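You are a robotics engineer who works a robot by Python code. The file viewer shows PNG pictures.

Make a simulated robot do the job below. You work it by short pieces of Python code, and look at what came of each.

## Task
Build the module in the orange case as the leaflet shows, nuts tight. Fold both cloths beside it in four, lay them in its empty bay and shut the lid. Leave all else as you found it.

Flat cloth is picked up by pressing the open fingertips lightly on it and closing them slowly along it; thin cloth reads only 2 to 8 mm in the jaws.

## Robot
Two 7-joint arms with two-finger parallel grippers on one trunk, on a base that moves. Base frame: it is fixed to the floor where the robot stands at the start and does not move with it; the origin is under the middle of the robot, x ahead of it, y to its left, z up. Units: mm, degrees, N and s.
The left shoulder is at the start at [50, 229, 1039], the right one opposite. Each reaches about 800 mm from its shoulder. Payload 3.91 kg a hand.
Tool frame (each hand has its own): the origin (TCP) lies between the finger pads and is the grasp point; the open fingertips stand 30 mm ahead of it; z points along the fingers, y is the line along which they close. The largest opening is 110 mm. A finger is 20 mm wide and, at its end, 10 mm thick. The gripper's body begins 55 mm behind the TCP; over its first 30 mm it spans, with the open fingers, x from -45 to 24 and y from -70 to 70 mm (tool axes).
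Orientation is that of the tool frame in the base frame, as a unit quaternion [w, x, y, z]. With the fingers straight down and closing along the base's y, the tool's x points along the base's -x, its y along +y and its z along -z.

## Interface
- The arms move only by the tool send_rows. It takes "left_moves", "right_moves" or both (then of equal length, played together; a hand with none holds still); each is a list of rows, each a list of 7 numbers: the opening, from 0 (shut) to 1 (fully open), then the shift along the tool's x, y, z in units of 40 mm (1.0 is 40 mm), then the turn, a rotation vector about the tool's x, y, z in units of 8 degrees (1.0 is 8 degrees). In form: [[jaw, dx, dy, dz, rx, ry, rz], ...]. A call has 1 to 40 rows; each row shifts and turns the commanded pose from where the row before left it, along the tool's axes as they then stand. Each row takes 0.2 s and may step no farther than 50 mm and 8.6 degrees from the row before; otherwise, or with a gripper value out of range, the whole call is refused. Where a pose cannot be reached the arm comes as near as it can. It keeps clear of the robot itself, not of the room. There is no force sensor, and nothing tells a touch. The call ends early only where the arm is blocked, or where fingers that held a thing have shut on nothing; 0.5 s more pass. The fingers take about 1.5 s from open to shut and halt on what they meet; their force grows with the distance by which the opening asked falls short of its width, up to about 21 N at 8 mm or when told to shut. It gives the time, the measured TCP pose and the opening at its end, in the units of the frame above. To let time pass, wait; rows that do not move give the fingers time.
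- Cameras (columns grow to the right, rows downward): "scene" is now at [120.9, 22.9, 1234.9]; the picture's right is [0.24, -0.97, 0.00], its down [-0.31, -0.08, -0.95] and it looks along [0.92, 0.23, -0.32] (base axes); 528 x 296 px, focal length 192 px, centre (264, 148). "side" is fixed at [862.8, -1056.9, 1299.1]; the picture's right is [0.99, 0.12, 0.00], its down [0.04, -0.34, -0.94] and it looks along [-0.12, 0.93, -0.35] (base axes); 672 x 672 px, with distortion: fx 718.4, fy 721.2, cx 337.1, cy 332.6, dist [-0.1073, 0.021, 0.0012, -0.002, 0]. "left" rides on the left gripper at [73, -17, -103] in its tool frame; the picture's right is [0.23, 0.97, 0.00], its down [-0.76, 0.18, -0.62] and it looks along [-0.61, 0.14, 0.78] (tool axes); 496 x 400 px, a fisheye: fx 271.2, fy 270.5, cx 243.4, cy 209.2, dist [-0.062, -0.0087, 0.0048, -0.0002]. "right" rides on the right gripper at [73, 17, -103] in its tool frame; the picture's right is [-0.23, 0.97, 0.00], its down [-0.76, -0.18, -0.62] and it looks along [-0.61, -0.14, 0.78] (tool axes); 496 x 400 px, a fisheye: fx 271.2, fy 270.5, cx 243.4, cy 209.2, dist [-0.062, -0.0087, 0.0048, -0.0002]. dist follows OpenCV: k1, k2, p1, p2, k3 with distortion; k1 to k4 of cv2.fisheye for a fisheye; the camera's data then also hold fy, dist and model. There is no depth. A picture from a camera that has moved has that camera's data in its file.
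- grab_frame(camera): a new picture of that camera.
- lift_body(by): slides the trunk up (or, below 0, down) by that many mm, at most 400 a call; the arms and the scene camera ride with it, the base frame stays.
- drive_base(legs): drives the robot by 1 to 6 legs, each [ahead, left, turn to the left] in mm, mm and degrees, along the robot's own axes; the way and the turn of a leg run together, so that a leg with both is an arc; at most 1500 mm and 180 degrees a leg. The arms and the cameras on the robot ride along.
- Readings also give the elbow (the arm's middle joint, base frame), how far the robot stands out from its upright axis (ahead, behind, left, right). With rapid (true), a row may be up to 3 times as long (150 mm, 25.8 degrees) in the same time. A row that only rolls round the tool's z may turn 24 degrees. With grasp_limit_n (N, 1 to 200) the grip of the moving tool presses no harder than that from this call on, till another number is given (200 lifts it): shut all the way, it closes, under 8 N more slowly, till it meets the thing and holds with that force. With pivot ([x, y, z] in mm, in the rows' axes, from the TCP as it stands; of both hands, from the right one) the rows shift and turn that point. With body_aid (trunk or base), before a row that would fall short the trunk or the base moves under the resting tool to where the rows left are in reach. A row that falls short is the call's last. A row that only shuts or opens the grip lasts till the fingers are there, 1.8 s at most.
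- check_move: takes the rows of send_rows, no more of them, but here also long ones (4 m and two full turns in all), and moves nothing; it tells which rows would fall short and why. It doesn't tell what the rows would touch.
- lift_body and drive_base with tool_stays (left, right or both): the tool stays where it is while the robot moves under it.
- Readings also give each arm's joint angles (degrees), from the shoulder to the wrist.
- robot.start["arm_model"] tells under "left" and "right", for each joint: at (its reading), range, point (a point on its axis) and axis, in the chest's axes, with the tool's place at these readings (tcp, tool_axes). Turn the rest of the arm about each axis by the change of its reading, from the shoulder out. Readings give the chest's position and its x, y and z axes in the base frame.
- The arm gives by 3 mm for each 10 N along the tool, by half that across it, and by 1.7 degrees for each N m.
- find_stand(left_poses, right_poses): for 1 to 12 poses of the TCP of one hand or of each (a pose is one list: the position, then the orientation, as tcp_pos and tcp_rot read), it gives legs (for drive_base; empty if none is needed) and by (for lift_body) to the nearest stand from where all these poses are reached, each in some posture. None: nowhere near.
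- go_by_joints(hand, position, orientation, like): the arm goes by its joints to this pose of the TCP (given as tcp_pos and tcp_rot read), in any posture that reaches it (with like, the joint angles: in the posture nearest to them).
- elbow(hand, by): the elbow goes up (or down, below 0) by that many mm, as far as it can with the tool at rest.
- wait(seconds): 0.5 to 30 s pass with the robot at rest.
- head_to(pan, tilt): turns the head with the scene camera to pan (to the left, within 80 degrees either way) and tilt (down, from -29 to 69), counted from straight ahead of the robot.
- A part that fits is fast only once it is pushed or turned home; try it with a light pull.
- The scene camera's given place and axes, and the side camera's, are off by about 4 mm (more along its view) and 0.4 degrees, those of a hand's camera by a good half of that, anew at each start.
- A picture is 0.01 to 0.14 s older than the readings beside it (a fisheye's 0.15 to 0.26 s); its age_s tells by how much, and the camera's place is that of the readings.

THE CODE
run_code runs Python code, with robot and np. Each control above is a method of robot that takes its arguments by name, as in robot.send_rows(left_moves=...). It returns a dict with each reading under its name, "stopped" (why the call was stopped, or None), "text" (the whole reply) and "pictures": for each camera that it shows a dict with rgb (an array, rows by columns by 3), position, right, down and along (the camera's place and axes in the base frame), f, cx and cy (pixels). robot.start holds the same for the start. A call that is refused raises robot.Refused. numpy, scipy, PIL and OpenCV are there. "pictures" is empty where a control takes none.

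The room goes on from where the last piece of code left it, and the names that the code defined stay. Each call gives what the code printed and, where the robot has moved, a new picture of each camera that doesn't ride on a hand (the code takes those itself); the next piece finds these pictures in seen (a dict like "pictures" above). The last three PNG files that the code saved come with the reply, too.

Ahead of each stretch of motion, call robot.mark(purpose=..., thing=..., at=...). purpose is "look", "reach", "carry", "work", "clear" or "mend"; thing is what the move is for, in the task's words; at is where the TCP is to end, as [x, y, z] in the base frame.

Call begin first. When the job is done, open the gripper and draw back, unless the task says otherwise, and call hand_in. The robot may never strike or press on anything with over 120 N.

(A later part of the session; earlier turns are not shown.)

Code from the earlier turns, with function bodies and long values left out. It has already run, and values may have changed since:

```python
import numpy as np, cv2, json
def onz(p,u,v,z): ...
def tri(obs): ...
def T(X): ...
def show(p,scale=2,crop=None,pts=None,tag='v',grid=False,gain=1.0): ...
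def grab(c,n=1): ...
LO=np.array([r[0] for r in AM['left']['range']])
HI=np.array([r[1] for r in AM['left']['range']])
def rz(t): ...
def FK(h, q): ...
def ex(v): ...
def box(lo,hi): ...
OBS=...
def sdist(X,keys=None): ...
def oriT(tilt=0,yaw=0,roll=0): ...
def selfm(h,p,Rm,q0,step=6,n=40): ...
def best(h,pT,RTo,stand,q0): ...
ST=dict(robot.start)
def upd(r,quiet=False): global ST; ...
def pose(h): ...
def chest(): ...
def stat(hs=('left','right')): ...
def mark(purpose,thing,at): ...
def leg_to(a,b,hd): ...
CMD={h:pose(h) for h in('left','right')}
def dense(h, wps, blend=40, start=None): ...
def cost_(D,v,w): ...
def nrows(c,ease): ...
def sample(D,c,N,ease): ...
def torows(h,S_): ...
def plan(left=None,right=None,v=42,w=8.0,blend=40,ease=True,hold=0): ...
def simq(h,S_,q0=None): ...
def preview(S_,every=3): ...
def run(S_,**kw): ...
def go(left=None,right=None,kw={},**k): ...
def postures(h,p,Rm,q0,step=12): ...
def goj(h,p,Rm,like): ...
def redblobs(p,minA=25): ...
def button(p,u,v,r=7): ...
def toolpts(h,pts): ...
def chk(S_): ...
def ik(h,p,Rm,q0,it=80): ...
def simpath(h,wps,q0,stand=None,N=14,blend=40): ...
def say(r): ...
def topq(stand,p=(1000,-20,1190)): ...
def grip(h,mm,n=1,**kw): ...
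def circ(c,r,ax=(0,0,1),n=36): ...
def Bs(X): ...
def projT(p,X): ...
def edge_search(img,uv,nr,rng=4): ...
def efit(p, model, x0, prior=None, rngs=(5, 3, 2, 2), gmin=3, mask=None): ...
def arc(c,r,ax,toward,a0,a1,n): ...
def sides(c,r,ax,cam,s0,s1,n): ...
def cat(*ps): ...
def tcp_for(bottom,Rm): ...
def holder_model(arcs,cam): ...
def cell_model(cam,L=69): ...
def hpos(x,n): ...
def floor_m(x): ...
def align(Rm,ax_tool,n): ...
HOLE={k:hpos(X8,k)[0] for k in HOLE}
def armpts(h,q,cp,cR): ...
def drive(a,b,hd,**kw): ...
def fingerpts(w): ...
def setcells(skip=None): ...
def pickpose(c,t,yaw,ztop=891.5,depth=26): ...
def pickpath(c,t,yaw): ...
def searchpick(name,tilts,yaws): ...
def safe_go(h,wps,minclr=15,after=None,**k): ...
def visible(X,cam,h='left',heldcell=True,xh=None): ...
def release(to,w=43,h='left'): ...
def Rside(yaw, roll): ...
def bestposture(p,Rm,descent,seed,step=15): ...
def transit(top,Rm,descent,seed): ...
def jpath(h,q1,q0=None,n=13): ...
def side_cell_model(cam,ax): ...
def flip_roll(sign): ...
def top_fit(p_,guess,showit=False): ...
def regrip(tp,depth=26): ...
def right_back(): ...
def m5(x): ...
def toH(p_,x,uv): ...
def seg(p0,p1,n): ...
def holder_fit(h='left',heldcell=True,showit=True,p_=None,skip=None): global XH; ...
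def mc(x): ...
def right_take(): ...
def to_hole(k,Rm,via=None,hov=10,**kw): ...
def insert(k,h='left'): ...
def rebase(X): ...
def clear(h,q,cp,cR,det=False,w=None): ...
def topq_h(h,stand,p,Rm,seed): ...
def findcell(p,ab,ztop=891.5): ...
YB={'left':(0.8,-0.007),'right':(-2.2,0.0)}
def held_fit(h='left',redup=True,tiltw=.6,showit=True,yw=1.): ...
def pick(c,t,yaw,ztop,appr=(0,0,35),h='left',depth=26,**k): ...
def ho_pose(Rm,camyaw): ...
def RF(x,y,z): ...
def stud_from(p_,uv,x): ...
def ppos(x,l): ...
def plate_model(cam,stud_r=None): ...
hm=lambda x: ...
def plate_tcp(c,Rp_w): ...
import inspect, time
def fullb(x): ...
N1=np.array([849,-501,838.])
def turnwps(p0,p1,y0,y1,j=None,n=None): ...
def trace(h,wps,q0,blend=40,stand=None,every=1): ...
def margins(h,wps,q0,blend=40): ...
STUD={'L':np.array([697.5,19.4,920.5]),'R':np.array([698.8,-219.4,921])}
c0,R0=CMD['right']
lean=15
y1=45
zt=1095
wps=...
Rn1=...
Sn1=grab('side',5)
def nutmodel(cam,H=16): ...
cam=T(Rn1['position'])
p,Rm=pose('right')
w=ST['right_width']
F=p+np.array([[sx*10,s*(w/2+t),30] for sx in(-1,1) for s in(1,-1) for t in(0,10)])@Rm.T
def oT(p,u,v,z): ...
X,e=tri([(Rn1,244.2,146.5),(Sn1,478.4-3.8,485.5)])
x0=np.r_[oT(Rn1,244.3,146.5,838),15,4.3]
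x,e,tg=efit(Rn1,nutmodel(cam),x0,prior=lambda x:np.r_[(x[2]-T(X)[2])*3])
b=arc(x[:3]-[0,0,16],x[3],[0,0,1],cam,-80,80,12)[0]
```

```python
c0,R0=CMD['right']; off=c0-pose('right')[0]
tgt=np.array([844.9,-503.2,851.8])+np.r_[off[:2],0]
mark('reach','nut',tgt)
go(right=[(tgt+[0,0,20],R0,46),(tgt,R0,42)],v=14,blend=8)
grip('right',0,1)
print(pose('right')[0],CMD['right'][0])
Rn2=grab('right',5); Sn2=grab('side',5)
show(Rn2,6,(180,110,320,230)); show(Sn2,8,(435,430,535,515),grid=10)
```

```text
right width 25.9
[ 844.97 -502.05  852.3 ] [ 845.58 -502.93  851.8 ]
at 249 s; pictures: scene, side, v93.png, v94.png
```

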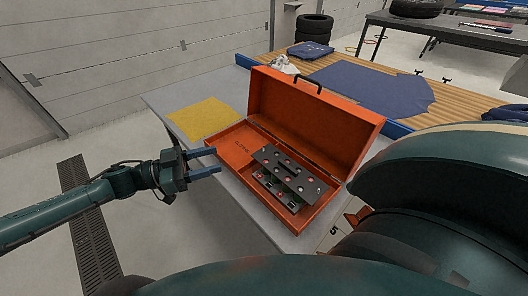

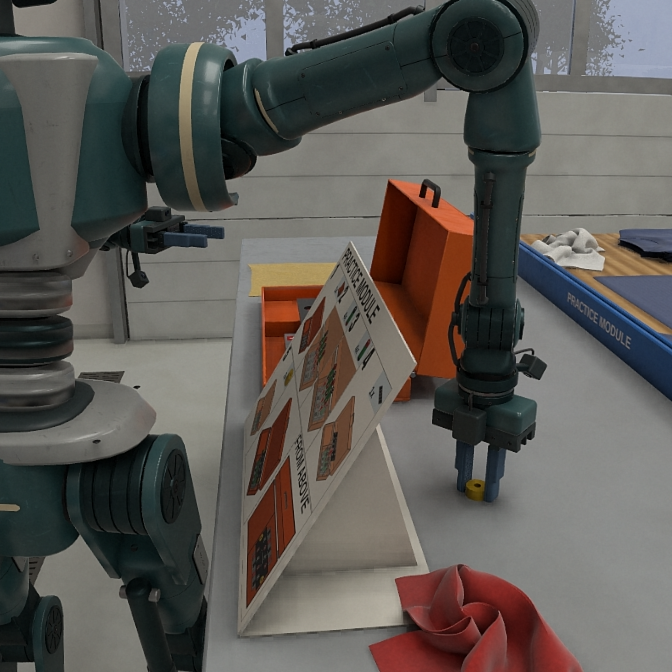

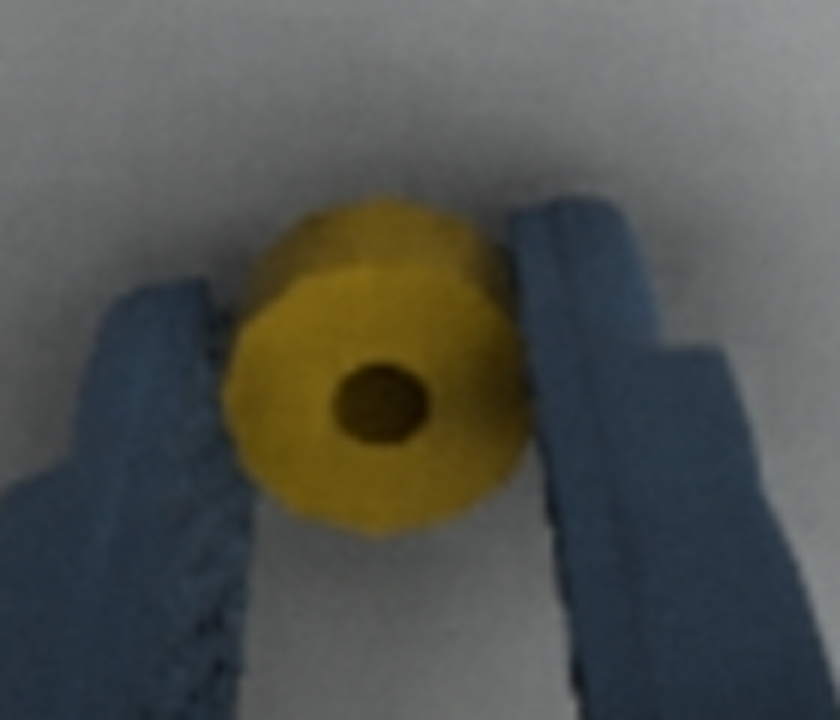

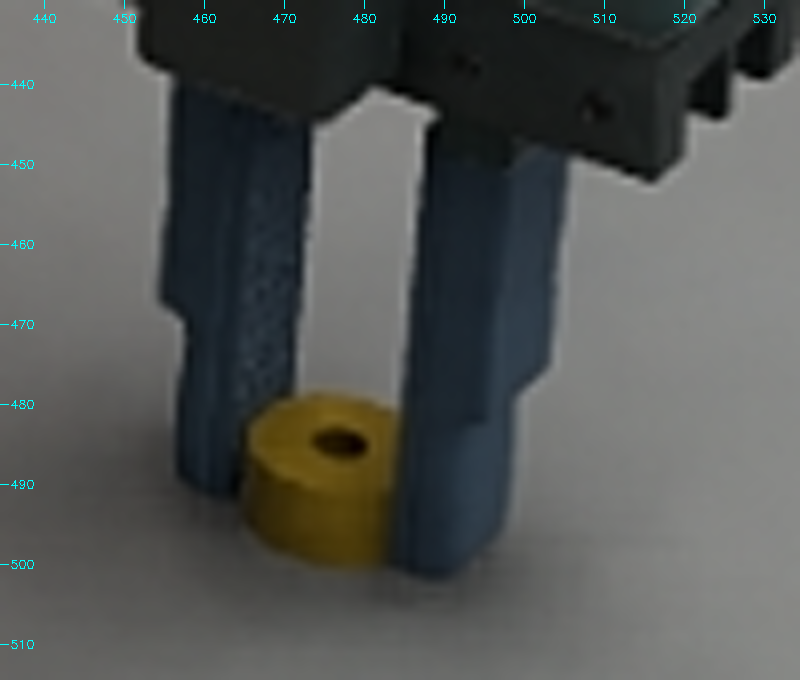

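```python
def nut_in_hand(p_,h,z0=20,x0=0,zs=1.0,axt=(0,0,-1.),showit=True,r=14.0,crop=(180,110,320,230)):
    p,Rm=pose(h); cam=T(p_['position']); axt=np.array(axt,float); n=Rm@axt
    def m(x):
        c=p+Rm@x[:3]; tw=c+Rm[:,0]*50
        return cat(arc(c,x[3],n,tw,135,225,10),arc(c,x[3],n,tw,-45,45,10),arc(c,x[4],n,tw,0,340,18))
    x,e,tg=efit(p_,m,np.r_[x0,-.6 if h=='right' else .8,z0,r,4.15],prior=lambda x:np.r_[(x[2]-z0)*zs,(x[3]-r)*3],rngs=(4,3,2,1.5))
    print('nut in tool',x,e)
    if showit: show(p_,6,crop,pts=projT(p_,m(x)[0]))
    return x
for zs in(.05,3): xn=nut_in_hand(Rn2,'right',zs=zs,showit=zs==3)
q0=ST['right_joint angles']; c0,R0=CMD['right']
SL=STUD['L']
for yE in (270,285,300):
  for lean in (10,15):
    def Ol(lean,yaw,ld=20): return rz(np.radians(ld))@oriT(-lean,0,180)@rz(np.radians(-(yaw-ld)))
    wps=[([845,-495,900],R0,0),([825,-400,990],Ol(lean*.7,60),0),([795,-300,1100],Ol(lean,90),0),([740,-150,1090],Ol(lean*.3,150),0),([700,-20,1040],Ol(0,230),0),(np.r_[SL[:2],975],Ol(0,yE),0)]
    print(yE,lean,margins('right',wps,q0))
```

```text
nut in tool [-0.82 -1.58 18.46 14.    4.26] 0.16
nut in tool [-1.74 -1.79 19.99 14.15  4.31] 0.15
270 10 {'q': array([  52.,   50.,  -48.,   91., -114.,  100., -157.]), 'e': np.float64(0.0), 'lim': 4, 'step': 9, 'clr': 14, 'n': 34}
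270 15 {'q': array([  53.,   51.,  -51.,   91., -112.,   99., -156.]), 'e': np.float64(0.0), 'lim': 5, 'step': 9, 'clr': 19, 'n': 34}
285 10 {'q': array([  57.,   52.,  -56.,   91., -110.,   97., -170.]), 'e': np.float64(0.0), 'lim': 2, 'step': 9, 'clr': 18, 'n': 35}
285 15 {'q': array([  57.,   52.,  -56.,   91., -110.,   97., -170.]), 'e': np.float64(0.0), 'lim': 2, 'step': 9, 'clr': 21, 'n': 35}
300 10 {'q': array([ 117.,   64., -145.,  123.,  -97.,   55., -170.]), 'e': np.float64(291.7), 'lim': 2, 'step': 88, 'clr': -14, 'n': 37}
300 15 {'q': array([ 117.,   64., -145.,  123.,  -97.,   55., -170.]), 'e': np.float64(344.9), 'lim': 2, 'step': 77, 'clr': 17, 'n': 37}
at 249 s; pictures: v95.png
```

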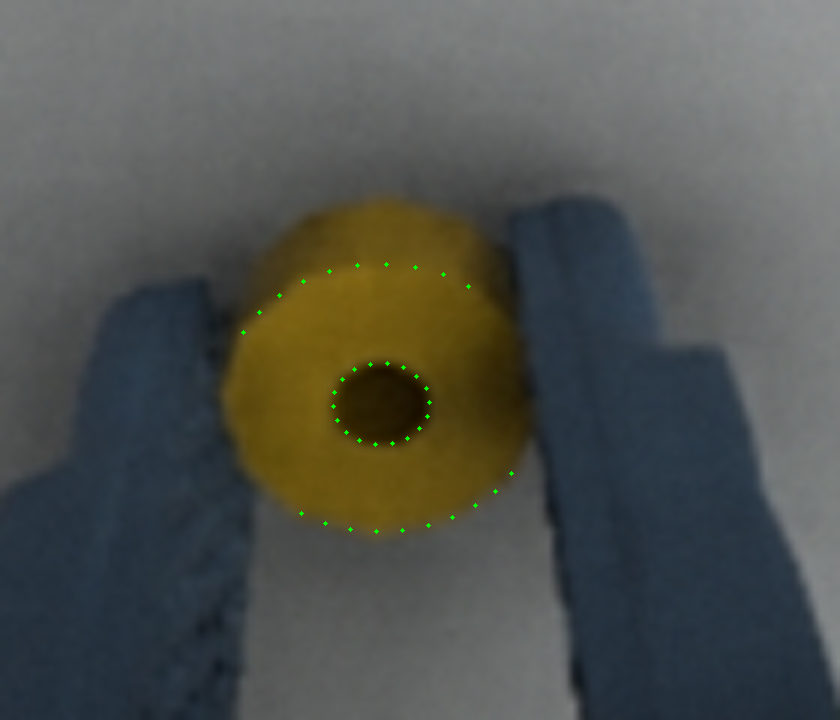

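```python
NT=np.array([0.95,-1.15,15.5]); NR=13.63
def Ol(lean,yaw,ld=20): return rz(np.radians(ld))@oriT(-lean,0,180)@rz(np.radians(-(yaw-ld)))
lean=15;yE=270
wps=[([845,-495,900],R0,0),([825,-400,990],Ol(lean*.7,55),0),([790,-305,1105],Ol(lean,75),0),([720,-170,1100],Ol(lean*.3,120),0),([690,-30,1040],Ol(0,215),0),(np.r_[SL[:2],992],Ol(0,yE),0)]
qq=trace('right',wps,q0)
print(margins('right',wps,q0))
w2=[(np.r_[SL[:2],942],None,0)]+turnwps(np.r_[SL[:2],942],np.r_[SL[:2],938],270,-50)
trace('right',w2,qq,every=3,blend=0);
```

```text
[ 845. -500.  872.] [  46.  127. -124.  116.  -94.   16.   21.] 0.0 71 ('leaf', 18) E [ 793. -568. 1350.] d 355
[ 843. -485.  908.] [  44.  132. -116.  121.  -86.   23.   14.] 0.0 72 ('leaf', 18) E [ 773. -576. 1375.] d 336
[ 837. -457.  936.] [  43.  135. -108.  124.  -80.   32.    9.] 0.0 66 ('leaf', 23) E [ 766. -577. 1386.] d 323
[ 831. -428.  963.] [ 42. 136. -99. 126. -74.  41.   7.] 0.0 52 ('leaf', 23) E [ 762. -575. 1393.] d 315
[ 824. -401.  991.] [ 42. 136. -90. 126. -69.  50.   6.] 0.0 49 ('leaf', 22) E [ 762. -573. 1396.] d 311
[ 816. -375. 1020.] [ 42. 137. -82. 128. -65.  57.   4.] 0.0 32 ('leaf', 22) E [ 759. -573. 1399.] d 305
[ 807. -350. 1050.] [ 43. 137. -74. 128. -61.  64.   3.] 0.0 42 ('leaf', 22) E [ 759. -572. 1400.] d 303
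[ 797. -325. 1080.] [ 43. 135. -65. 128. -57.  70.   2.] 0.0 48 ('leaf', 'finger') E [ 764. -568. 1398.] d 305
[ 785. -298. 1099.] [ 42. 132. -57. 127. -55.  75.   2.] 0.0 38 ('leaf', 'finger') E [ 777. -556. 1392.] d 308
[ 775. -276. 1104.] [ 41. 128. -52. 128. -57.  76.   1.] 0.0 28 ('leaf', 'finger') E [ 790. -544. 1384.] d 304
[ 763. -253. 1103.] [ 39. 123. -46. 129. -60.  77.   0.] 0.0 33 ('leaf', 'finger') E [ 806. -526. 1372.] d 300
[ 751. -229. 1102.] [ 36. 118. -40. 129. -64.  78.   0.] 0.0 51 ('leaf', 'finger') E [ 822. -506. 1356.] d 299
[ 739. -206. 1101.] [ 33. 111. -33. 129. -68.  82.  -0.] 0.0 72 ('leaf', 'finger') E [ 838. -482. 1334.] d 300
[ 728. -183. 1099.] [ 29. 103. -25. 128. -73.  87.  -1.] 0.0 82 ('lid', 20) E [ 852. -456. 1301.] d 303
[ 721. -165. 1095.] [ 26.  93. -18. 127. -79.  95.  -4.] 0.0 87 ('lid', 20) E [ 861. -430. 1255.] d 309
[ 717. -153. 1092.] [ 28.  84. -16. 125. -84. 102. -10.] 0.0 88 ('leaf', 3) E [ 862. -408. 1214.] d 316
[ 714. -141. 1087.] [ 31.  78. -18. 124. -87. 107. -17.] 0.0 72 ('leaf', 3) E [ 858. -389. 1187.] d 323
[ 711. -129. 1083.] [ 34.  73. -20. 122. -90. 110. -24.] 0.0 61 ('leaf', 3) E [ 853. -373. 1171.] d 330
[ 709. -118. 1078.] [ 36.  70. -22. 120. -93. 112. -32.] 0.0 54 ('leaf', 3) E [ 849. -359. 1159.] d 338
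[ 706. -106. 1073.] [ 39.  67. -24. 119. -96. 113. -40.] 0.0 48 ('leaf', 3) E [ 844. -346. 1150.] d 346
[ 704.  -94. 1067.] [ 41.  65. -27. 117. -98. 113. -49.] 0.0 46 ('leaf', 3) E [ 840. -335. 1146.] d 354
[ 701.  -82. 1062.] [  43.   63.  -30.  115. -100.  113.  -57.] 0.0 43 ('leaf', 3) E [ 836. -325. 1142.] d 362
[ 699.  -71. 1057.] [  45.   61.  -32.  113. -102.  113.  -65.] 0.0 39 ('lid', 5) E [ 831. -315. 1137.] d 370
[ 696.  -59. 1052.] [  46.   59.  -34.  111. -104.  113.  -74.] 0.0 32 ('lid', 5) E [ 827. -305. 1134.] d 378
[ 694.  -47. 1047.] [  47.   57.  -36.  109. -106.  112.  -82.] 0.0 27 ('lid', 5) E [ 822. -297. 1132.] d 387
[ 693.  -37. 1040.] [  48.   56.  -37.  107. -107.  111.  -91.] 0.0 23 ('lid', 5) E [ 819. -290. 1130.] d 395
[ 692.  -27. 1034.] [  49.   55.  -39.  105. -108.  110. -100.] 0.0 21 ('lid', 5) E [ 816. -284. 1128.] d 403
[ 692.  -19. 1028.] [  50.   54.  -41.  103. -109.  109. -109.] 0.0 20 ('lid', 5) E [ 813. -279. 1128.] d 411
[ 693.  -12. 1022.] [  51.   53.  -42.  101. -110.  108. -117.] 0.0 20 ('lid', 5) E [ 811. -275. 1127.] d 419
[ 694.   -5. 1015.] [  51.   53.  -43.   99. -111.  107. -126.] 0.0 20 ('lid', 5) E [ 809. -271. 1127.] d 426
[ 695.    3. 1008.] [  52.   52.  -45.   97. -111.  105. -135.] 0.0 20 ('lid', 5) E [ 806. -267. 1126.] d 434
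[ 696.   10. 1001.] [  53.   51.  -46.   95. -112.  104. -144.] 0.0 21 ('leaf', 4) E [ 804. -263. 1126.] d 442
[697.  17. 994.] [  53.   50.  -48.   93. -112.  103. -153.] 0.0 20 ('leaf', 4) E [ 801. -259. 1126.] d 450
[698.  19. 992.] [  54.   50.  -48.   92. -112.  102. -156.] 0.0 19 ('leaf', 4) E [ 800. -257. 1126.] d 452
{'q': array([  54.,   50.,  -48.,   92., -112.,  102., -156.]), 'e': np.float64(0.0), 'lim': 2, 'step': 10, 'clr': 19, 'n': 35}
[698.  19. 972.] [  52.   50.  -49.   91. -114.  100. -157.] 0.0 14 ('leaf', 4) E [ 799. -260. 1119.] d 455
[698.  19. 942.] [  48.   48.  -48.   89. -117.   97. -140.] 0.0 2 ('leaf', 4) E [ 794. -264. 1105.] d 462
[698.  19. 941.] [  46.   47.  -45.   89. -118.   98. -117.] 0.0 -4 ('leaf', 4) E [ 790. -265. 1098.] d 462
[698.  19. 941.] [  45.   46.  -42.   89. -120.  100.  -95.] 0.0 -11 ('leaf', 4) E [ 786. -265. 1090.] d 462
[698.  19. 941.] [  43.   45.  -39.   89. -122.  101.  -72.] 0.0 -19 ('leaf', 4) E [ 780. -265. 1082.] d 462
[698.  19. 941.] [  41.   43.  -35.   89. -125.  103.  -50.] 0.0 -28 ('leaf', 4) E [ 774. -266. 1073.] d 462
[698.  19. 940.] [  39.   41.  -32.   89. -128.  105.  -27.] 0.0 -38 ('leaf', 4) E [ 766. -266. 1063.] d 462
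[698.  19. 940.] [  37.   39.  -28.   89. -131.  107.   -6.] 0.0 -48 ('leaf', 4) E [ 757. -265. 1053.] d 462
[698.  19. 940.] [  36.   36.  -23.   89. -135.  110.   16.] 0.0 -45 ('leaf', 4) E [ 746. -264. 1042.] d 462
[698.  19. 939.] [  34.   33.  -19.   89. -139.  112.   37.] 0.0 -40 ('leaf', 4) E [ 733. -263. 1031.] d 462
[698.  19. 939.] [  33.   31.  -17.   89. -141.  113.   59.] 0.0 -38 ('leaf', 4) E [ 726. -262. 1026.] d 462
[698.  19. 939.] [  33.   31.  -17.   89. -141.  113.   82.] 0.0 -38 ('leaf', 4) E [ 726. -262. 1026.] d 462
[698.  19. 939.] [  33.   31.  -17.   89. -142.  113.  106.] 0.0 -37 ('leaf', 4) E [ 726. -262. 1026.] d 462
[698.  19. 938.] [  33.   31.  -17.   89. -142.  113.  130.] 0.0 -37 ('leaf', 4) E [ 725. -262. 1025.] d 462
[698.  19. 938.] [  33.   31.  -17.   89. -142.  113.  148.] 0.0 -37 ('leaf', 4) E [ 725. -262. 1025.] d 462
at 249 s; pictures: none, as the robot has not moved
```

```python
cp,cR=chest()
def stroke(h,q,P,deg,stand=None,step=20,R0_=None):
    cp,cR=(np.array([stand[0],stand[1],stand[3]],float),rz(np.radians(stand[2]))) if stand else chest()
    p,Rm=FK(h,q)[:2]; Q=[np.array(q,float)]; cl=[clear(h,q,cp,cR,True,34)]; n=int(np.ceil(abs(deg)/step)); em=0; Pc=cR.T@(np.array(P)-cp)
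    for i in range(1,n+1):
        Z=rz(np.radians(-deg*i/n)); q,e=ik(h,Pc+Z@(p-Pc),Z@Rm,Q[-1]); Q.append(q); em=max(em,e); cl.append(clear(h,q,cp,cR,True,34))
    return np.array(Q),em,cl
OBS_=dict(OBS)
for k in('plate','studL','studR'): OBS.pop(k,None)
P=np.r_[SL[:2],941]
for q in postures('right',P,oriT(0,0,180),[-45,100,13,90,-80,60,126],step=10):
    q=q.copy(); dy=q[6]+160; q[6]=-160
    Q,em,cl=stroke('right',q,P,300)
    print('yaw',round(dy),q.round(),(FK('right',q)[2][3]@cR.T+cp).round(),'->',Q[-1].round(),round(em,1),[round(c[0]) for c in cl[::3]],min(cl)[1:])
```

```text
yaw 269 [ -63.  145.   22.   89.  -57.   44. -160.] [ 752. -190. 1340.] -> [-63. 145.  22.  89. -57.  44. 140.] 0.0 [77, 91, 91, 77, 53, 71] ('lid', 36)
yaw 271 [ -64.  143.   25.   89.  -60.   45. -160.] [ 759. -193. 1334.] -> [-63. 145.  22.  89. -57.  44. 139.] 0.0 [77, 91, 91, 77, 54, 70] ('lid', 36)
at 249 s; pictures: none, as the robot has not moved
```

```python
def allpost(h,P,Rm,stand=None,seeds=None,n=14,step=12):
    cp,cR=(np.array([stand[0],stand[1],stand[3]],float),rz(np.radians(stand[2]))) if stand else chest()
    rng=np.random.default_rng(0); out=[]; Pc=cR.T@(np.array(P,float)-cp); Rc=cR.T@Rm
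    for s in (seeds or [])+[LO+(HI-LO)*(.1+.8*rng.random(7)) for _ in range(n)]:
        q,e=ik(h,Pc,Rc,s)
        if e>.5 or any(abs(q-o).max()<step*1.2 for o in out): continue
        for qq in selfm(h,Pc,Rc,q,step=step,n=30):
            if not any(abs(qq-o).max()<step*.5 for o in out): out.append(qq)
    return out
t0=time.time()
for q in allpost('right',P,oriT(0,0,180),seeds=[[52,50,-48,91,-114,100,110],[-20,90,13,90,-80,60,126]]):
    q=q.copy(); dy=q[6]+160; q[6]=-160
    if clear('right',q,cp,cR)<15: continue
    Q,em,cl=stroke('right',q,P,300)
    print('yaw',round(dy),q.round(),(FK('right',q)[2][3]@cR.T+cp).round(),'->',Q[-1].round(),round(em,1),[round(c[0]) for c in cl[::3]],min(cl)[1:])
print(time.time()-t0)
```

```text
yaw 275 [ 111.   44. -143.   89.  -71.   53. -160.] [ 783. -209. 1307.] -> [ 111.   43. -145.   89.  -70.   52.  140.] 0.0 [75, 89, 91, 75, 55, 67] ('lid', 36)
yaw 277 [ 106.   47. -136.   89.  -76.   57. -160.] [ 795. -217. 1289.] -> [ 111.   43. -145.   89.  -70.   52.  138.] 0.0 [75, 88, 91, 75, 56, 66] ('lid', 36)
yaw 278 [ 102.   50. -128.   89.  -81.   62. -160.] [ 803. -225. 1270.] -> [ 111.   43. -145.   89.  -70.   52.  137.] 0.0 [75, 87, 92, 75, 57, 65] ('lid', 36)
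yaw 278 [  96.   52. -119.   89.  -86.   66. -160.] [ 810. -232. 1252.] -> [ 102.   50. -128.   89.  -81.   61.  139.] 0.0 [74, 86, 92, 75, 57, 65] ('lid', 36)
yaw 278 [  90.   54. -110.   89.  -90.   70. -160.] [ 814. -238. 1234.] -> [  91.   54. -111.   89.  -89.   70.  140.] 0.0 [74, 86, 92, 75, 57, 65] ('lid', 36)
yaw 278 [  84.   55. -102.   89.  -93.   74. -160.] [ 816. -243. 1216.] -> [ 81.  55. -96.  89. -95.  76. 140.] 0.0 [74, 83, 82, 75, 57, 65] ('lid', 36)
yaw 278 [  78.   55.  -93.   89.  -97.   77. -160.] [ 817. -248. 1199.] -> [  71.   55.  -82.   89. -101.   82.  139.] 0.0 [69, 65, 62, 58, 55, 50] ('lid', 5)
yaw 277 [  72.   55.  -84.   89. -100.   81. -160.] [ 816. -252. 1181.] -> [  61.   54.  -68.   89. -107.   88.  138.] 0.0 [53, 49, 44, 40, 35, 30] ('lid', 5)
yaw 277 [  66.   54.  -75.   89. -104.   85. -160.] [ 814. -256. 1163.] -> [  50.   50.  -52.   89. -114.   95.  136.] 0.0 [39, 34, 29, 25, 21, 10] ('leaf', 4)
yaw 276 [  60.   53.  -66.   89. -108.   88. -160.] [ 810. -259. 1145.] -> [  40.   42.  -34.   89. -126.  104.  132.] 0.0 [28, 24, 18, 6, -10, -31] ('leaf', 4)
yaw 274 [  54.   51.  -58.   89. -112.   92. -160.] [ 803. -262. 1126.] -> [  34.   32.  -18.   89. -141.  113.  125.] 0.0 [21, 9, -6, -25, -47, -38] ('leaf', 4)
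yaw 271 [ -64.  143.   25.   89.  -60.   45. -160.] [ 759. -193. 1334.] -> [-63. 145.  22.  89. -57.  44. 139.] 0.0 [77, 91, 91, 77, 54, 70] ('lid', 36)
yaw 7 [ 106.  -21.  135.   89. -110.  -53. -160.] [ 491. -108. 1308.] -> [ 106.  -21.  135.   89. -109.  -53.  140.] 0.0 [54, 77, 74, 96, 78, 73] ('lid', 36)
yaw 12 [ 111.  -15.  145.   89. -121.  -45. -160.] [ 520. -111. 1335.] -> [ 106.  -21.  135.   89. -109.  -53.  135.] 0.0 [53, 79, 74, 94, 80, 73] ('lid', 36)
yaw 23 [  42.  -17.   38.   89.  -40. -113. -160.] [ 500. -183. 1029.] -> [  46.  -21.   45.   89.  -46. -109.  136.] 0.0 [52, 77, 75, 91, 87, 75] ('lid', 36)
yaw 19 [  46.  -21.   45.   89.  -46. -109. -160.] [ 483. -173. 1045.] -> [  46.  -21.   45.   89.  -46. -109.  140.] 0.0 [52, 81, 74, 92, 84, 74] ('lid', 36)
yaw 96 [ 110.   45. -141.   89.  108.  -54. -160.] [ 787. -211. 1302.] -> [ 111.   43. -145.   89.  110.  -52.  139.] 0.0 [75, 56, 66, 75, 88, 91] ('lid', 36)
yaw 97 [ 105.   48. -134.   89.  102.  -59. -160.] [ 797. -220. 1284.] -> [ 111.   43. -145.   89.  110.  -52.  138.] 0.0 [75, 56, 65, 75, 87, 91] ('lid', 36)
yaw 98 [ 100.   51. -125.   89.   98.  -63. -160.] [ 805. -227. 1265.] -> [ 111.   43. -144.   89.  110.  -52.  137.] 0.0 [75, 57, 65, 75, 87, 92] ('lid', 36)
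yaw 98 [  95.   53. -117.   89.   93.  -67. -160.] [ 811. -234. 1247.] -> [  99.   51. -123.   89.   97.  -64.  140.] 0.0 [75, 57, 65, 74, 86, 92] ('lid', 36)
yaw 98 [  89.   54. -108.   89.   89.  -71. -160.] [ 815. -240. 1229.] -> [  88.   54. -107.   89.   89.  -71.  140.] 0.0 [75, 57, 65, 74, 86, 92] ('lid', 36)
yaw 98 [  83.   55.  -99.   89.   86.  -75. -160.] [ 817. -245. 1212.] -> [ 78.  55. -93.  89.  83. -77. 140.] 0.0 [75, 57, 65, 74, 71, 68] ('lid', 36)
yaw 98 [  76.   55.  -90.   89.   82.  -78. -160.] [ 817. -249. 1194.] -> [ 68.  55. -78.  89.  78. -83. 139.] 0.0 [64, 57, 57, 53, 49, 44] ('lid', 5)
yaw 97 [  70.   55.  -82.   89.   79.  -82. -160.] [ 816. -253. 1176.] -> [ 58.  53. -64.  89.  71. -90. 138.] 0.0 [49, 45, 40, 35, 30, 25] ('lid', 5)
yaw 96 [  64.   54.  -73.   89.   75.  -86. -160.] [ 813. -257. 1159.] -> [ 48.  48. -48.  89.  63. -97. 136.] 0.0 [36, 31, 26, 22, 14, 1] ('leaf', 4)
yaw 95 [  58.   53.  -64.   89.   71.  -89. -160.] [ 808. -260. 1140.] -> [  38.   40.  -29.   89.   50. -107.  130.] 0.0 [26, 22, 12, -2, -20, -44] ('leaf', 4)
yaw 94 [  52.   51.  -55.   89.   67.  -93. -160.] [ 801. -263. 1121.] -> [  34.   32.  -18.   89.   39. -113.  125.] 0.0 [17, 4, -13, -35, -44, -38] ('leaf', 4)
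0.5142402648925781
at 249 s; pictures: none, as the robot has not moved
```

```python
OBS.update(OBS_)
PH=np.r_[SL[:2],992]; RH=oriT(0,275,180)
qH,e=ik('right',cR.T@(PH-cp),cR.T@RH,[92,54,-108,92,-88,72,-157]); print(qH.round(),e)
def jp2(h,q0,q1,n=15):
    cp,cR=chest(); q0=np.array(q0,float); q1=np.array(q1,float)
    for t in np.linspace(0,1,n):
        q=q0+(q1-q0)*t; p,Rm=FK(h,q)[:2]; c=clear(h,q,cp,cR,True); print((p@cR.T+cp).round(),(cR@Rm)[:,2].round(2),round(c[0]),c[1:])
for mid in ([845,-480,960],[830,-400,1050],[800,-330,1110]):
    wps=[([845,-495,900],R0,0),(mid,Ol(10,60),0)]
    r=simpath('right',wps,q0); print(mid,say(r)); print(jpath('right',qH,r[0]))
```

```text
[  95.   56. -108.   92.  -87.   77. -157.] 0.019466293874336175
[845, -480, 960] [  47.  139. -107.  119.  -69.   45.  -15.] e0.0 (68, 'leaf', 23)
[(960, 68), (936, 75), (916, 56), (901, 12), (890, 1), (884, -20), (884, -55), (889, -40), (899, -17), (915, -2), (935, 13), (961, 30), (992, 50)]
[830, -400, 1050] [ 42. 144. -82. 127. -61.  59.  -4.] e0.0 (49, 'leaf', 22)
[(1049, 54), (1024, 40), (1001, 3), (980, -1), (962, -24), (949, -35), (940, -31), (935, -12), (936, -1), (942, 15), (953, 29), (970, 36), (992, 50)]
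[800, -330, 1110] [ 39. 143. -61. 129. -53.  68.   9.] e0.0 (33, 'leaf', 22)
[(1109, 53), (1087, 58), (1064, 26), (1041, -9), (1020, -24), (1002, -16), (987, -14), (976, 5), (969, 14), (967, 28), (970, 41), (978, 40), (992, 50)]
at 249 s; pictures: none, as the robot has not moved
```

```python
def Ov(la,lb,yaw):  # fingers lean by (la toward +a, lb toward +b), camera heading yaw
    return ex(np.radians([lb,-la,0]))@oriT(0,yaw,180)
def evalp(h,wps,q0,blend=40,stand=None,skip=1):
    cp,cR=(np.array([stand[0],stand[1],stand[3]],float),rz(np.radians(stand[2]))) if stand else chest()
    q=np.array(q0,float); p,Rm=FK(h,q)[:2]; st=(p@cR.T+cp,cR@Rm)
    D=dense(h,wps,blend,start=st); c=cost_(D,40,8); Q=[q]; em=0; cl=[]
    for p,Rm,j in sample(D,c,max(nrows(c,True),3),True):
        q,e=ik(h,cR.T@(p-cp),cR.T@Rm,q,30); Q.append(q); em=max(em,e)
        if em>3: return None
        cl.append(clear(h,q,cp,cR))
    Q=np.array(Q); return dict(q=q.round(),lim=round(min((Q-LO).min(),(HI-Q).min())),step=round(abs(np.diff(Q,axis=0)).max()),clr=round(min(cl[skip:])),n=len(Q))
rng=np.random.default_rng(1); res=[]; t0=time.time()
while time.time()-t0<25:
    u=lambda a,b:rng.uniform(a,b)
    y1=u(45,70);y2=u(y1,110);y3=u(y2,170);y4=u(y3,240)
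    prm=[(u(815,850),u(-420,-380),u(980,1020),u(-20,5),u(-15,15),y1),(u(780,810),u(-320,-290),u(1100,1130),u(-25,10),u(-25,25),y2),(u(690,780),u(-190,-130),u(1060,1130),u(-15,25),u(-25,25),y3),(u(680,720),u(-60,0),u(1020,1060),u(-8,15),u(-10,15),y4)]
    wps=[([845,-497,895],R0,0)]+[(list(x[:3]),Ov(*x[3:]),0) for x in prm]+[(PH,RH,0)]
    r=evalp('right',wps,q0)
    if r: res.append((r,np.round(prm),wps))
print(len(res))
good=[x for x in res if x[0]['clr']>=28]
for x in sorted(good,key=lambda x:-x[0]['q'][0])[:8]: print(x[0]); print(x[1].tolist())
print()
for x in sorted(good,key=lambda x:x[0]['q'][0])[:4]: print(x[0]); print(x[1].tolist())
```

```text
270
{'q': array([ 102.,   54., -117.,   92.,  -84.,   72., -157.]), 'lim': 2, 'step': 58, 'clr': 35, 'n': 40}
[[828.0, -417.0, 995.0, -12.0, 7.0, 47.0], [790.0, -299.0, 1116.0, 6.0, 12.0, 67.0], [727.0, -161.0, 1093.0, 20.0, -18.0, 93.0], [697.0, -28.0, 1037.0, 6.0, 2.0, 203.0]]
{'q': array([  98.,   55., -112.,   92.,  -86.,   75., -157.]), 'lim': 2, 'step': 58, 'clr': 28, 'n': 42}
[[830.0, -407.0, 985.0, -5.0, 13.0, 59.0], [781.0, -297.0, 1111.0, -15.0, 15.0, 85.0], [774.0, -131.0, 1125.0, -10.0, -24.0, 85.0], [710.0, -14.0, 1026.0, 5.0, 6.0, 115.0]]
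{'q': array([  88.,   57.,  -97.,   92.,  -92.,   81., -156.]), 'lim': 2, 'step': 36, 'clr': 42, 'n': 42}
[[850.0, -418.0, 1012.0, 2.0, -15.0, 59.0], [787.0, -299.0, 1130.0, -4.0, 19.0, 61.0], [751.0, -159.0, 1110.0, 12.0, -12.0, 146.0], [694.0, -8.0, 1030.0, -3.0, 4.0, 162.0]]
{'q': array([  86.,   57.,  -95.,   92.,  -92.,   82., -157.]), 'lim': 2, 'step': 73, 'clr': 33, 'n': 37}
[[834.0, -402.0, 1002.0, -14.0, -4.0, 52.0], [794.0, -318.0, 1100.0, -4.0, -15.0, 100.0], [762.0, -188.0, 1076.0, 10.0, -18.0, 141.0], [697.0, -42.0, 1031.0, -3.0, 14.0, 173.0]]
{'q': array([  86.,   57.,  -94.,   92.,  -93.,   82., -157.]), 'lim': 2, 'step': 44, 'clr': 40, 'n': 37}
[[834.0, -417.0, 994.0, -17.0, 9.0, 69.0], [787.0, -310.0, 1119.0, -5.0, 14.0, 96.0], [758.0, -134.0, 1097.0, 0.0, -22.0, 124.0], [685.0, -48.0, 1024.0, -8.0, 1.0, 225.0]]
{'q': array([  84.,   57.,  -93.,   92.,  -93.,   83., -157.]), 'lim': 2, 'step': 38, 'clr': 50, 'n': 41}
[[846.0, -385.0, 1015.0, -14.0, 0.0, 47.0], [809.0, -304.0, 1125.0, -6.0, 19.0, 104.0], [736.0, -144.0, 1068.0, 9.0, -24.0, 160.0], [704.0, -22.0, 1057.0, -4.0, 13.0, 192.0]]
{'q': array([  82.,   57.,  -89.,   92.,  -95.,   84., -157.]), 'lim': 2, 'step': 59, 'clr': 31, 'n': 40}
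[[843.0, -400.0, 1008.0, 1.0, -3.0, 57.0], [782.0, -314.0, 1101.0, -16.0, 17.0, 95.0], [747.0, -143.0, 1116.0, 11.0, -10.0, 95.0], [696.0, -41.0, 1028.0, 8.0, -7.0, 177.0]]
{'q': array([  82.,   57.,  -89.,   92.,  -95.,   84., -157.]), 'lim': 2, 'step': 26, 'clr': 32, 'n': 40}
[[825.0, -409.0, 1005.0, 0.0, -9.0, 48.0], [805.0, -294.0, 1122.0, -23.0, 22.0, 82.0], [695.0, -145.0, 1062.0, 12.0, -20.0, 165.0], [717.0, -55.0, 1042.0, 9.0, 14.0, 225.0]]

{'q': array([ -64.,  133.,   40.,   92.,  -71.,   61., -160.]), 'lim': 2, 'step': 23, 'clr': 28, 'n': 40}
[[828.0, -401.0, 985.0, -14.0, 2.0, 54.0], [792.0, -296.0, 1118.0, 5.0, 12.0, 97.0], [744.0, -173.0, 1115.0, -5.0, -21.0, 99.0], [719.0, -28.0, 1051.0, 4.0, 5.0, 162.0]]
{'q': array([ -64.,  133.,   40.,   92.,  -71.,   61., -160.]), 'lim': 2, 'step': 16, 'clr': 41, 'n': 38}
[[836.0, -418.0, 984.0, -15.0, 15.0, 55.0], [802.0, -294.0, 1101.0, -1.0, -3.0, 74.0], [727.0, -148.0, 1082.0, 6.0, -12.0, 168.0], [696.0, -28.0, 1026.0, -2.0, 1.0, 180.0]]
{'q': array([ -64.,  133.,   40.,   92.,  -71.,   61., -160.]), 'lim': 2, 'step': 15, 'clr': 36, 'n': 41}
[[836.0, -387.0, 989.0, -5.0, 1.0, 64.0], [793.0, -303.0, 1124.0, -17.0, -0.0, 71.0], [699.0, -159.0, 1115.0, 25.0, -1.0, 91.0], [692.0, -25.0, 1035.0, -5.0, 3.0, 134.0]]
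{'q': array([ -64.,  133.,   40.,   92.,  -71.,   61., -160.]), 'lim': 2, 'step': 19, 'clr': 39, 'n': 38}
[[836.0, -394.0, 997.0, 2.0, 10.0, 48.0], [808.0, -307.0, 1122.0, -10.0, -11.0, 78.0], [749.0, -133.0, 1116.0, -4.0, -14.0, 111.0], [711.0, -18.0, 1055.0, -5.0, 12.0, 181.0]]
at 249 s; pictures: none, as the robot has not moved
```

```python
def evalp(h,wps,q0,blend=40,stand=None,skip=1):
    cp,cR=(np.array([stand[0],stand[1],stand[3]],float),rz(np.radians(stand[2]))) if stand else chest()
    q=np.array(q0,float); p,Rm=FK(h,q)[:2]; st=(p@cR.T+cp,cR@Rm)
    D=dense(h,wps,blend,start=st); c=cost_(D,40,8); Q=[q]; em=0; cl=[]
    for p,Rm,j in sample(D,c,max(nrows(c,True),3),True):
        q,e=ik(h,cR.T@(p-cp),cR.T@Rm,q,30); Q.append(q); em=max(em,e)
        if em>3: return None
        cl.append(clear(h,q,cp,cR))
    Q=np.array(Q); return dict(q=q.round(),lim=round(min((Q-LO).min(),(HI-Q).min())),step=round(abs(np.diff(Q,axis=0)).max()),clr=round(min(cl[skip:])),n=len(Q),j2=(round(Q[:,1].min()),round(Q[:,1].max())))
RH=oriT(0,268,180)
rng=np.random.default_rng(2); res=[]; t0=time.time()
while time.time()-t0<15:
    u=lambda a,b:rng.uniform(a,b)
    y1=u(45,70);y2=u(y1,100);y3=u(y2,170);y4=u(max(y3,170),240)
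    prm=[(u(825,850),u(-420,-380),u(980,1020),u(-12,0),0,y1),(u(790,810),u(-320,-290),u(1100,1120),u(-15,0),u(-5,5),y2),(u(740,780),u(-190,-130),u(1050,1110),u(-5,5),u(-8,0),y3),(u(695,720),u(-60,0),u(1010,1060),0,0,y4)]
    wps=[([845,-497,895],R0,0)]+[(list(x[:3]),Ov(*x[3:]),0) for x in prm]+[(PH,RH,0)]
    r=evalp('right',wps,q0)
    if r: res.append((r,np.round(prm),wps))
good=[x for x in res if x[0]['clr']>=32 and x[0]['j2'][1]<144]
good.sort(key=lambda x:-x[0]['j2'][0]+x[0]['n'])
for x in good[:5]: print(x[0]); print(x[1].tolist())
wps=good[0][2]; qq=trace('right',wps,q0,every=3)
print(chk(plan(right=wps)))
w2=[(np.r_[SL[:2],941],None,0)]+turnwps(np.r_[SL[:2],941],np.r_[SL[:2],936],268,-50)
trace('right',w2,qq,every=6,blend=0);
```

```text
{'q': array([ -64.,  133.,   40.,   92.,  -71.,   61., -153.]), 'lim': 2, 'step': 17, 'clr': 43, 'n': 38, 'j2': (119, 141)}
[[831.0, -388.0, 1020.0, -10.0, 0.0, 63.0], [795.0, -315.0, 1108.0, -11.0, 1.0, 69.0], [755.0, -159.0, 1102.0, 4.0, -7.0, 79.0], [702.0, -26.0, 1034.0, 0.0, 0.0, 208.0]]
{'q': array([ -64.,  133.,   40.,   92.,  -71.,   61., -153.]), 'lim': 2, 'step': 15, 'clr': 41, 'n': 41, 'j2': (121, 142)}
[[840.0, -405.0, 995.0, -6.0, 0.0, 53.0], [798.0, -320.0, 1111.0, -7.0, -3.0, 59.0], [755.0, -133.0, 1085.0, 1.0, -5.0, 62.0], [703.0, -8.0, 1055.0, 0.0, 0.0, 225.0]]
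{'q': array([ -64.,  133.,   40.,   92.,  -71.,   61., -153.]), 'lim': 2, 'step': 16, 'clr': 45, 'n': 37, 'j2': (117, 143)}
[[835.0, -416.0, 1014.0, -11.0, 0.0, 54.0], [793.0, -315.0, 1112.0, -8.0, -4.0, 67.0], [778.0, -141.0, 1106.0, 3.0, -6.0, 95.0], [696.0, -27.0, 1057.0, 0.0, 0.0, 182.0]]
{'q': array([ -64.,  133.,   40.,   92.,  -71.,   61., -153.]), 'lim': 2, 'step': 15, 'clr': 50, 'n': 40, 'j2': (118, 140)}
[[848.0, -399.0, 1012.0, -10.0, 0.0, 47.0], [796.0, -301.0, 1114.0, -6.0, -4.0, 59.0], [777.0, -175.0, 1091.0, 4.0, -7.0, 61.0], [706.0, -23.0, 1059.0, 0.0, 0.0, 229.0]]
{'q': array([ -64.,  133.,   40.,   92.,  -71.,   61., -153.]), 'lim': 2, 'step': 19, 'clr': 47, 'n': 39, 'j2': (117, 143)}
[[844.0, -392.0, 1004.0, -6.0, 0.0, 49.0], [799.0, -316.0, 1110.0, -6.0, 1.0, 63.0], [743.0, -135.0, 1091.0, 2.0, -6.0, 78.0], [707.0, -23.0, 1020.0, 0.0, 0.0, 229.0]]
[ 845. -500.  872.] [  46.  127. -124.  116.  -93.   16.   21.] 0.0 71 ('leaf', 18) E [ 793. -568. 1350.] d 355
[ 837. -433.  968.] [  45.  139. -101.  125.  -72.   40.   -1.] 0.0 55 ('leaf', 23) E [ 751. -588. 1393.] d 317
[ 816. -357. 1057.] [ 44. 141. -77. 128. -59.  60.  -3.] 0.0 51 ('leaf', 22) E [ 741. -587. 1406.] d 303
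[ 781. -261. 1106.] [ 33. 132. -47. 129. -58.  68.  14.] 0.0 45 ('leaf', 'finger') E [ 778. -531. 1411.] d 297
[ 753. -157. 1097.] [ -5. 120.  -3. 122. -69.  76.  29.] 0.0 77 ('lid', 24) E [ 824. -405. 1389.] d 332
[ 744. -131. 1087.] [-15. 119.   7. 120. -71.  74.   9.] 0.0 77 ('lid', 20) E [ 827. -380. 1382.] d 342
[ 734. -107. 1075.] [-25. 120.  14. 117. -73.  71. -13.] 0.0 78 ('lid', 20) E [ 826. -354. 1377.] d 352
[ 724.  -82. 1062.] [-33. 122.  20. 114. -73.  68. -35.] 0.0 92 ('lid', 28) E [ 823. -329. 1372.] d 366
[ 714.  -57. 1050.] [-41. 124.  26. 110. -73.  65. -59.] 0.0 103 ('lid', 28) E [ 818. -305. 1365.] d 382
[ 705.  -33. 1036.] [-48. 126.  31. 105. -72.  63. -84.] 0.0 94 ('studL', 'finger') E [ 813. -282. 1355.] d 402
[ 701.  -13. 1021.] [ -54.  129.   35.  101.  -71.   63. -108.] 0.0 78 ('studL', 'finger') E [ 807. -261. 1344.] d 420
[ 699.    5. 1005.] [ -60.  131.   39.   96.  -72.   62. -133.] 0.0 62 ('studL', 'finger') E [ 801. -243. 1331.] d 438
[698.  19. 992.] [ -64.  133.   40.   92.  -71.   61. -153.] 0.0 50 ('studL', 'finger') E [ 793. -228. 1323.] d 452
every row is in reach
[697.  19. 972.] [ -64.  136.   35.   91.  -68.   55. -154.] 0.0 31 ('studL', 'finger') E [ 784. -217. 1326.] d 455
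[698.  19. 940.] [ -63.  145.   22.   89.  -57.   44. -118.] 0.0 17 ('plate', 'finger') E [ 752. -189. 1340.] d 462
[698.  19. 940.] [-63. 145.  22.  89. -57.  44. -71.] 0.0 17 ('plate', 'finger') E [ 752. -189. 1339.] d 462
[698.  19. 939.] [-63. 145.  22.  89. -57.  44. -24.] 0.0 16 ('plate', 'finger') E [ 752. -189. 1339.] d 462
[698.  19. 938.] [-64. 145.  22.  89. -57.  44.  23.] 0.0 15 ('plate', 'finger') E [ 752. -189. 1338.] d 462
[698.  19. 937.] [-64. 145.  22.  89. -57.  43.  70.] 0.0 14 ('plate', 'finger') E [ 752. -189. 1338.] d 463
[698.  19. 937.] [-64. 145.  23.  89. -57.  43. 117.] 0.0 14 ('plate', 'finger') E [ 752. -188. 1337.] d 463
[698.  19. 936.] [-64. 145.  23.  89. -57.  43. 159.] 0.0 13 ('plate', 'finger') E [ 752. -188. 1337.] d 463
at 249 s; pictures: scene, side
```

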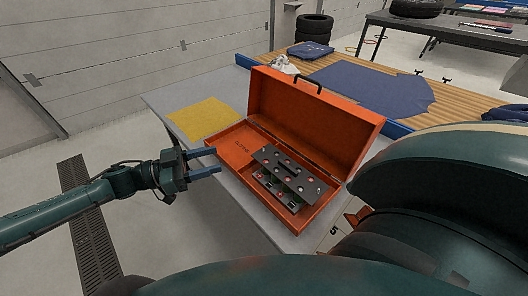

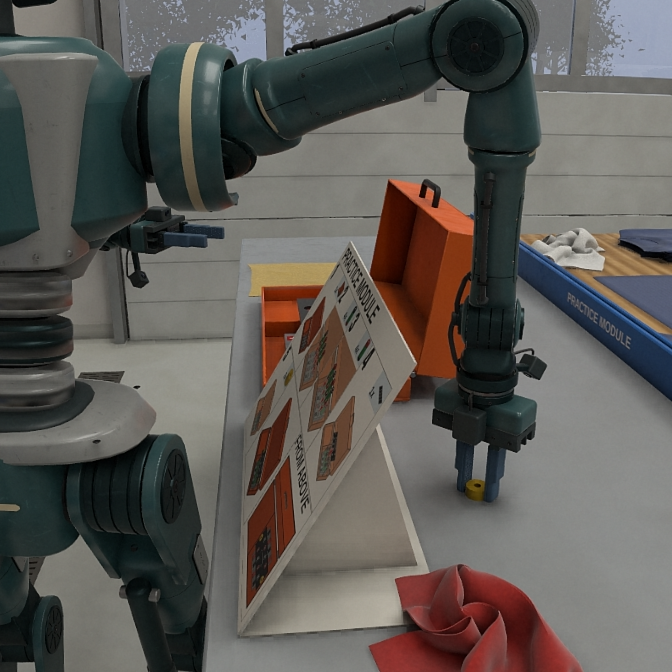

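```python
mark('carry','nut',np.r_[SL[:2],945])
wps=[([845,-497,895],R0,0),([831,-388,1020],Ov(-10,0,63),0),([795,-315,1108],Ov(-11,1,69),0),([755,-159,1102],Ov(4,-7,85),0),([702,-26,1034],Ov(0,0,208),0),(PH,RH,0)]
print(evalp('right',wps,ST['right_joint angles']))
S_=plan(right=wps,hold=2); print(len(S_['right']))
r=run(S_); stat()
Rn3=grab('right',5); Ln3=grab('left',5)
show(Rn3,2,pts=projT(Rn3,[SL])); show(Ln3,2)
```

```text
{'q': array([ -64.,  133.,   40.,   92.,  -71.,   61., -153.]), 'lim': 2, 'step': 17, 'clr': 41, 'n': 38, 'j2': (118, 141)}
38
t 257.1 chest [ 318.71 -426.37 1239.6 ] hd 82.9 out [540.0, 300.0, 370.0, 520.0]
left [ 484.29   -0.48 1034.6 ] w 56.2 z [ 93. -37.  -0.] x [  -0.    0. -100.] q [  74.   17. -105.   74.   11.   48.   59.] elb [  60.  -52. 1153.] clr 180 ('table', 38)
right [697.79  20.2  992.  ] w 25.9 z [  -1.    0. -100.] x [  -4. -100.   -0.] q [ -64.  133.   41.   92.  -71.   61. -153.] elb [ 795. -229. 1320.] clr 49 ('studL', 'finger')
at 257 s; pictures: scene, side, v96.png, v97.png
```

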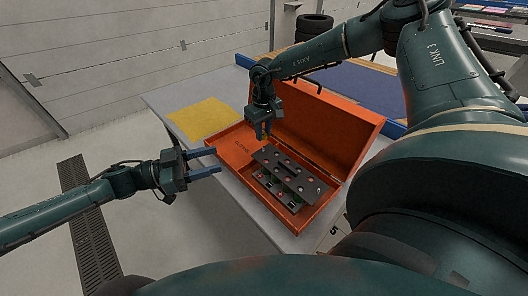

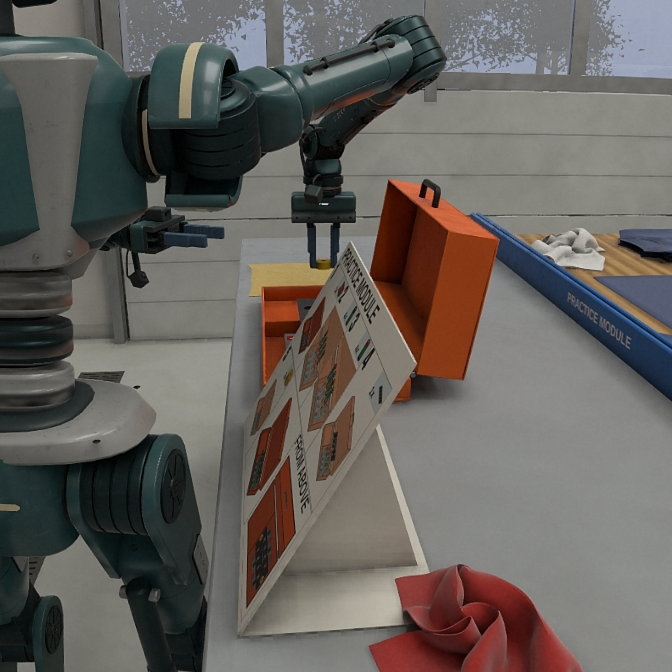

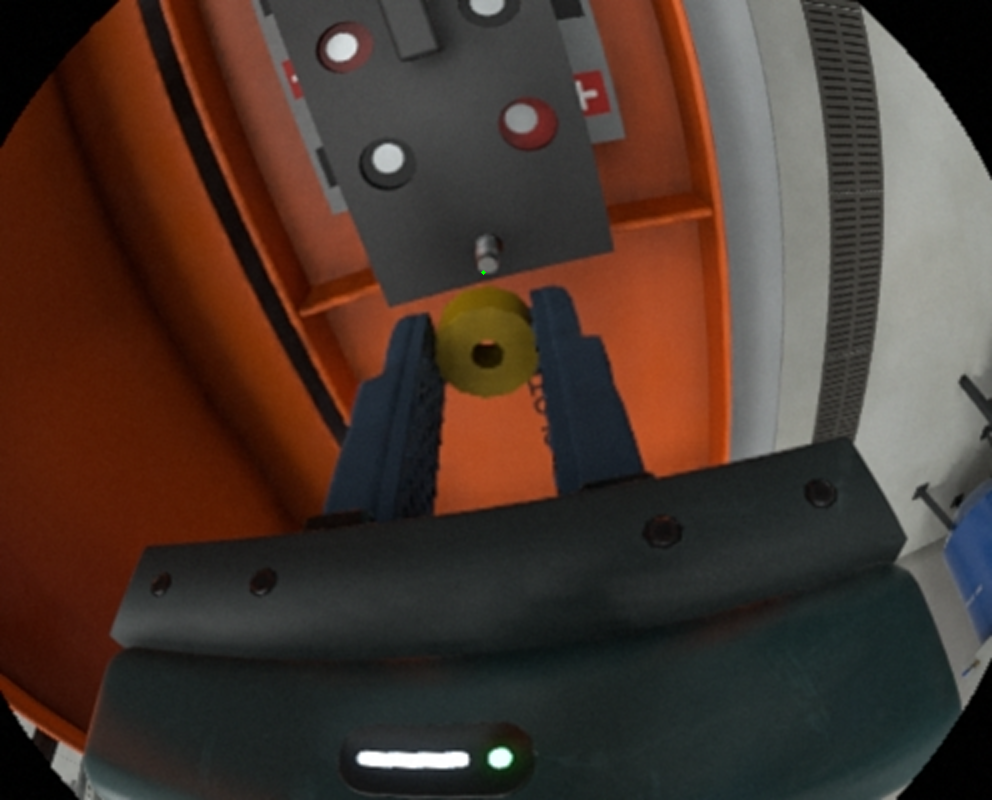

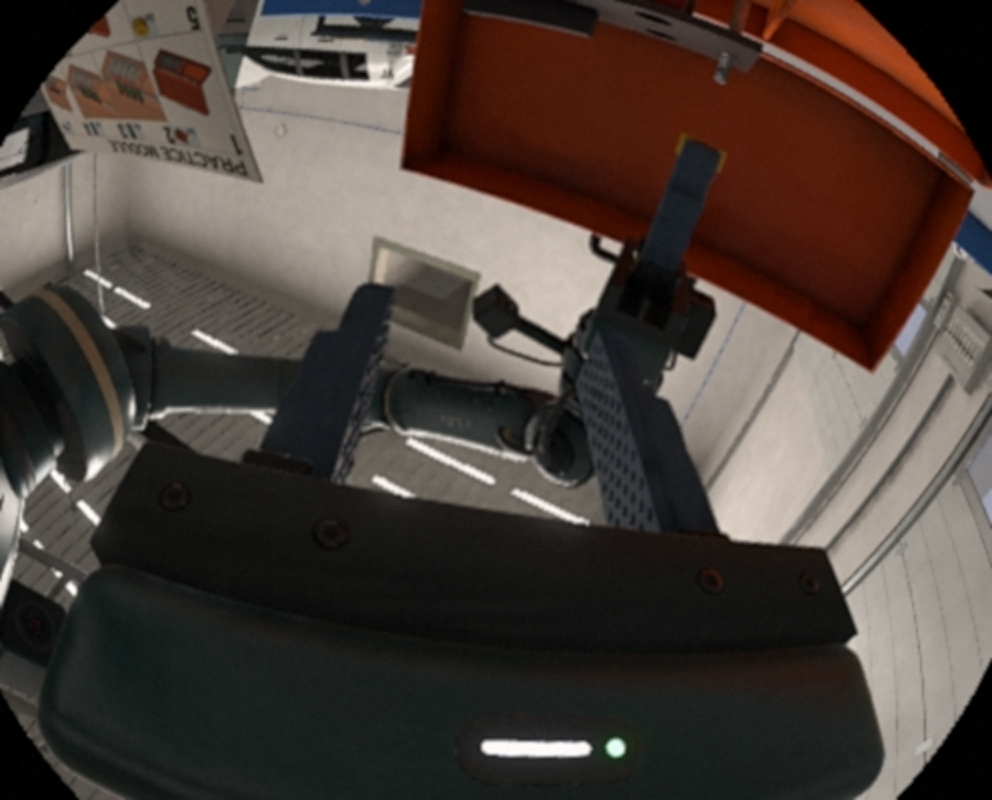

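```python
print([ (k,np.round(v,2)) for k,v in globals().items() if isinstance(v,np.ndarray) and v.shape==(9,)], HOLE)
xn=nut_in_hand(Rn3,'right',z0=15.5,x0=1,zs=3,r=NR,showit=False)
show(Rn3,9,(200,105,290,205),grid=10,gain=1.4)
show(Ln3,9,(320,10,400,105),grid=10,gain=1.6)
```

```text
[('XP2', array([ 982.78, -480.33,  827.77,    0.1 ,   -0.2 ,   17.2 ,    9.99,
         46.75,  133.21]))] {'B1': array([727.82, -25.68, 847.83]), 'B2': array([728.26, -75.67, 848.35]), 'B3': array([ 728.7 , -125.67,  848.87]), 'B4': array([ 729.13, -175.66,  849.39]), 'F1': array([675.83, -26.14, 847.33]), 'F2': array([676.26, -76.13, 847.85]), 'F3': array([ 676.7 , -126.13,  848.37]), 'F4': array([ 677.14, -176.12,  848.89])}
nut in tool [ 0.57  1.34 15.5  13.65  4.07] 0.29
at 257 s; pictures: v98.png, v99.png
```

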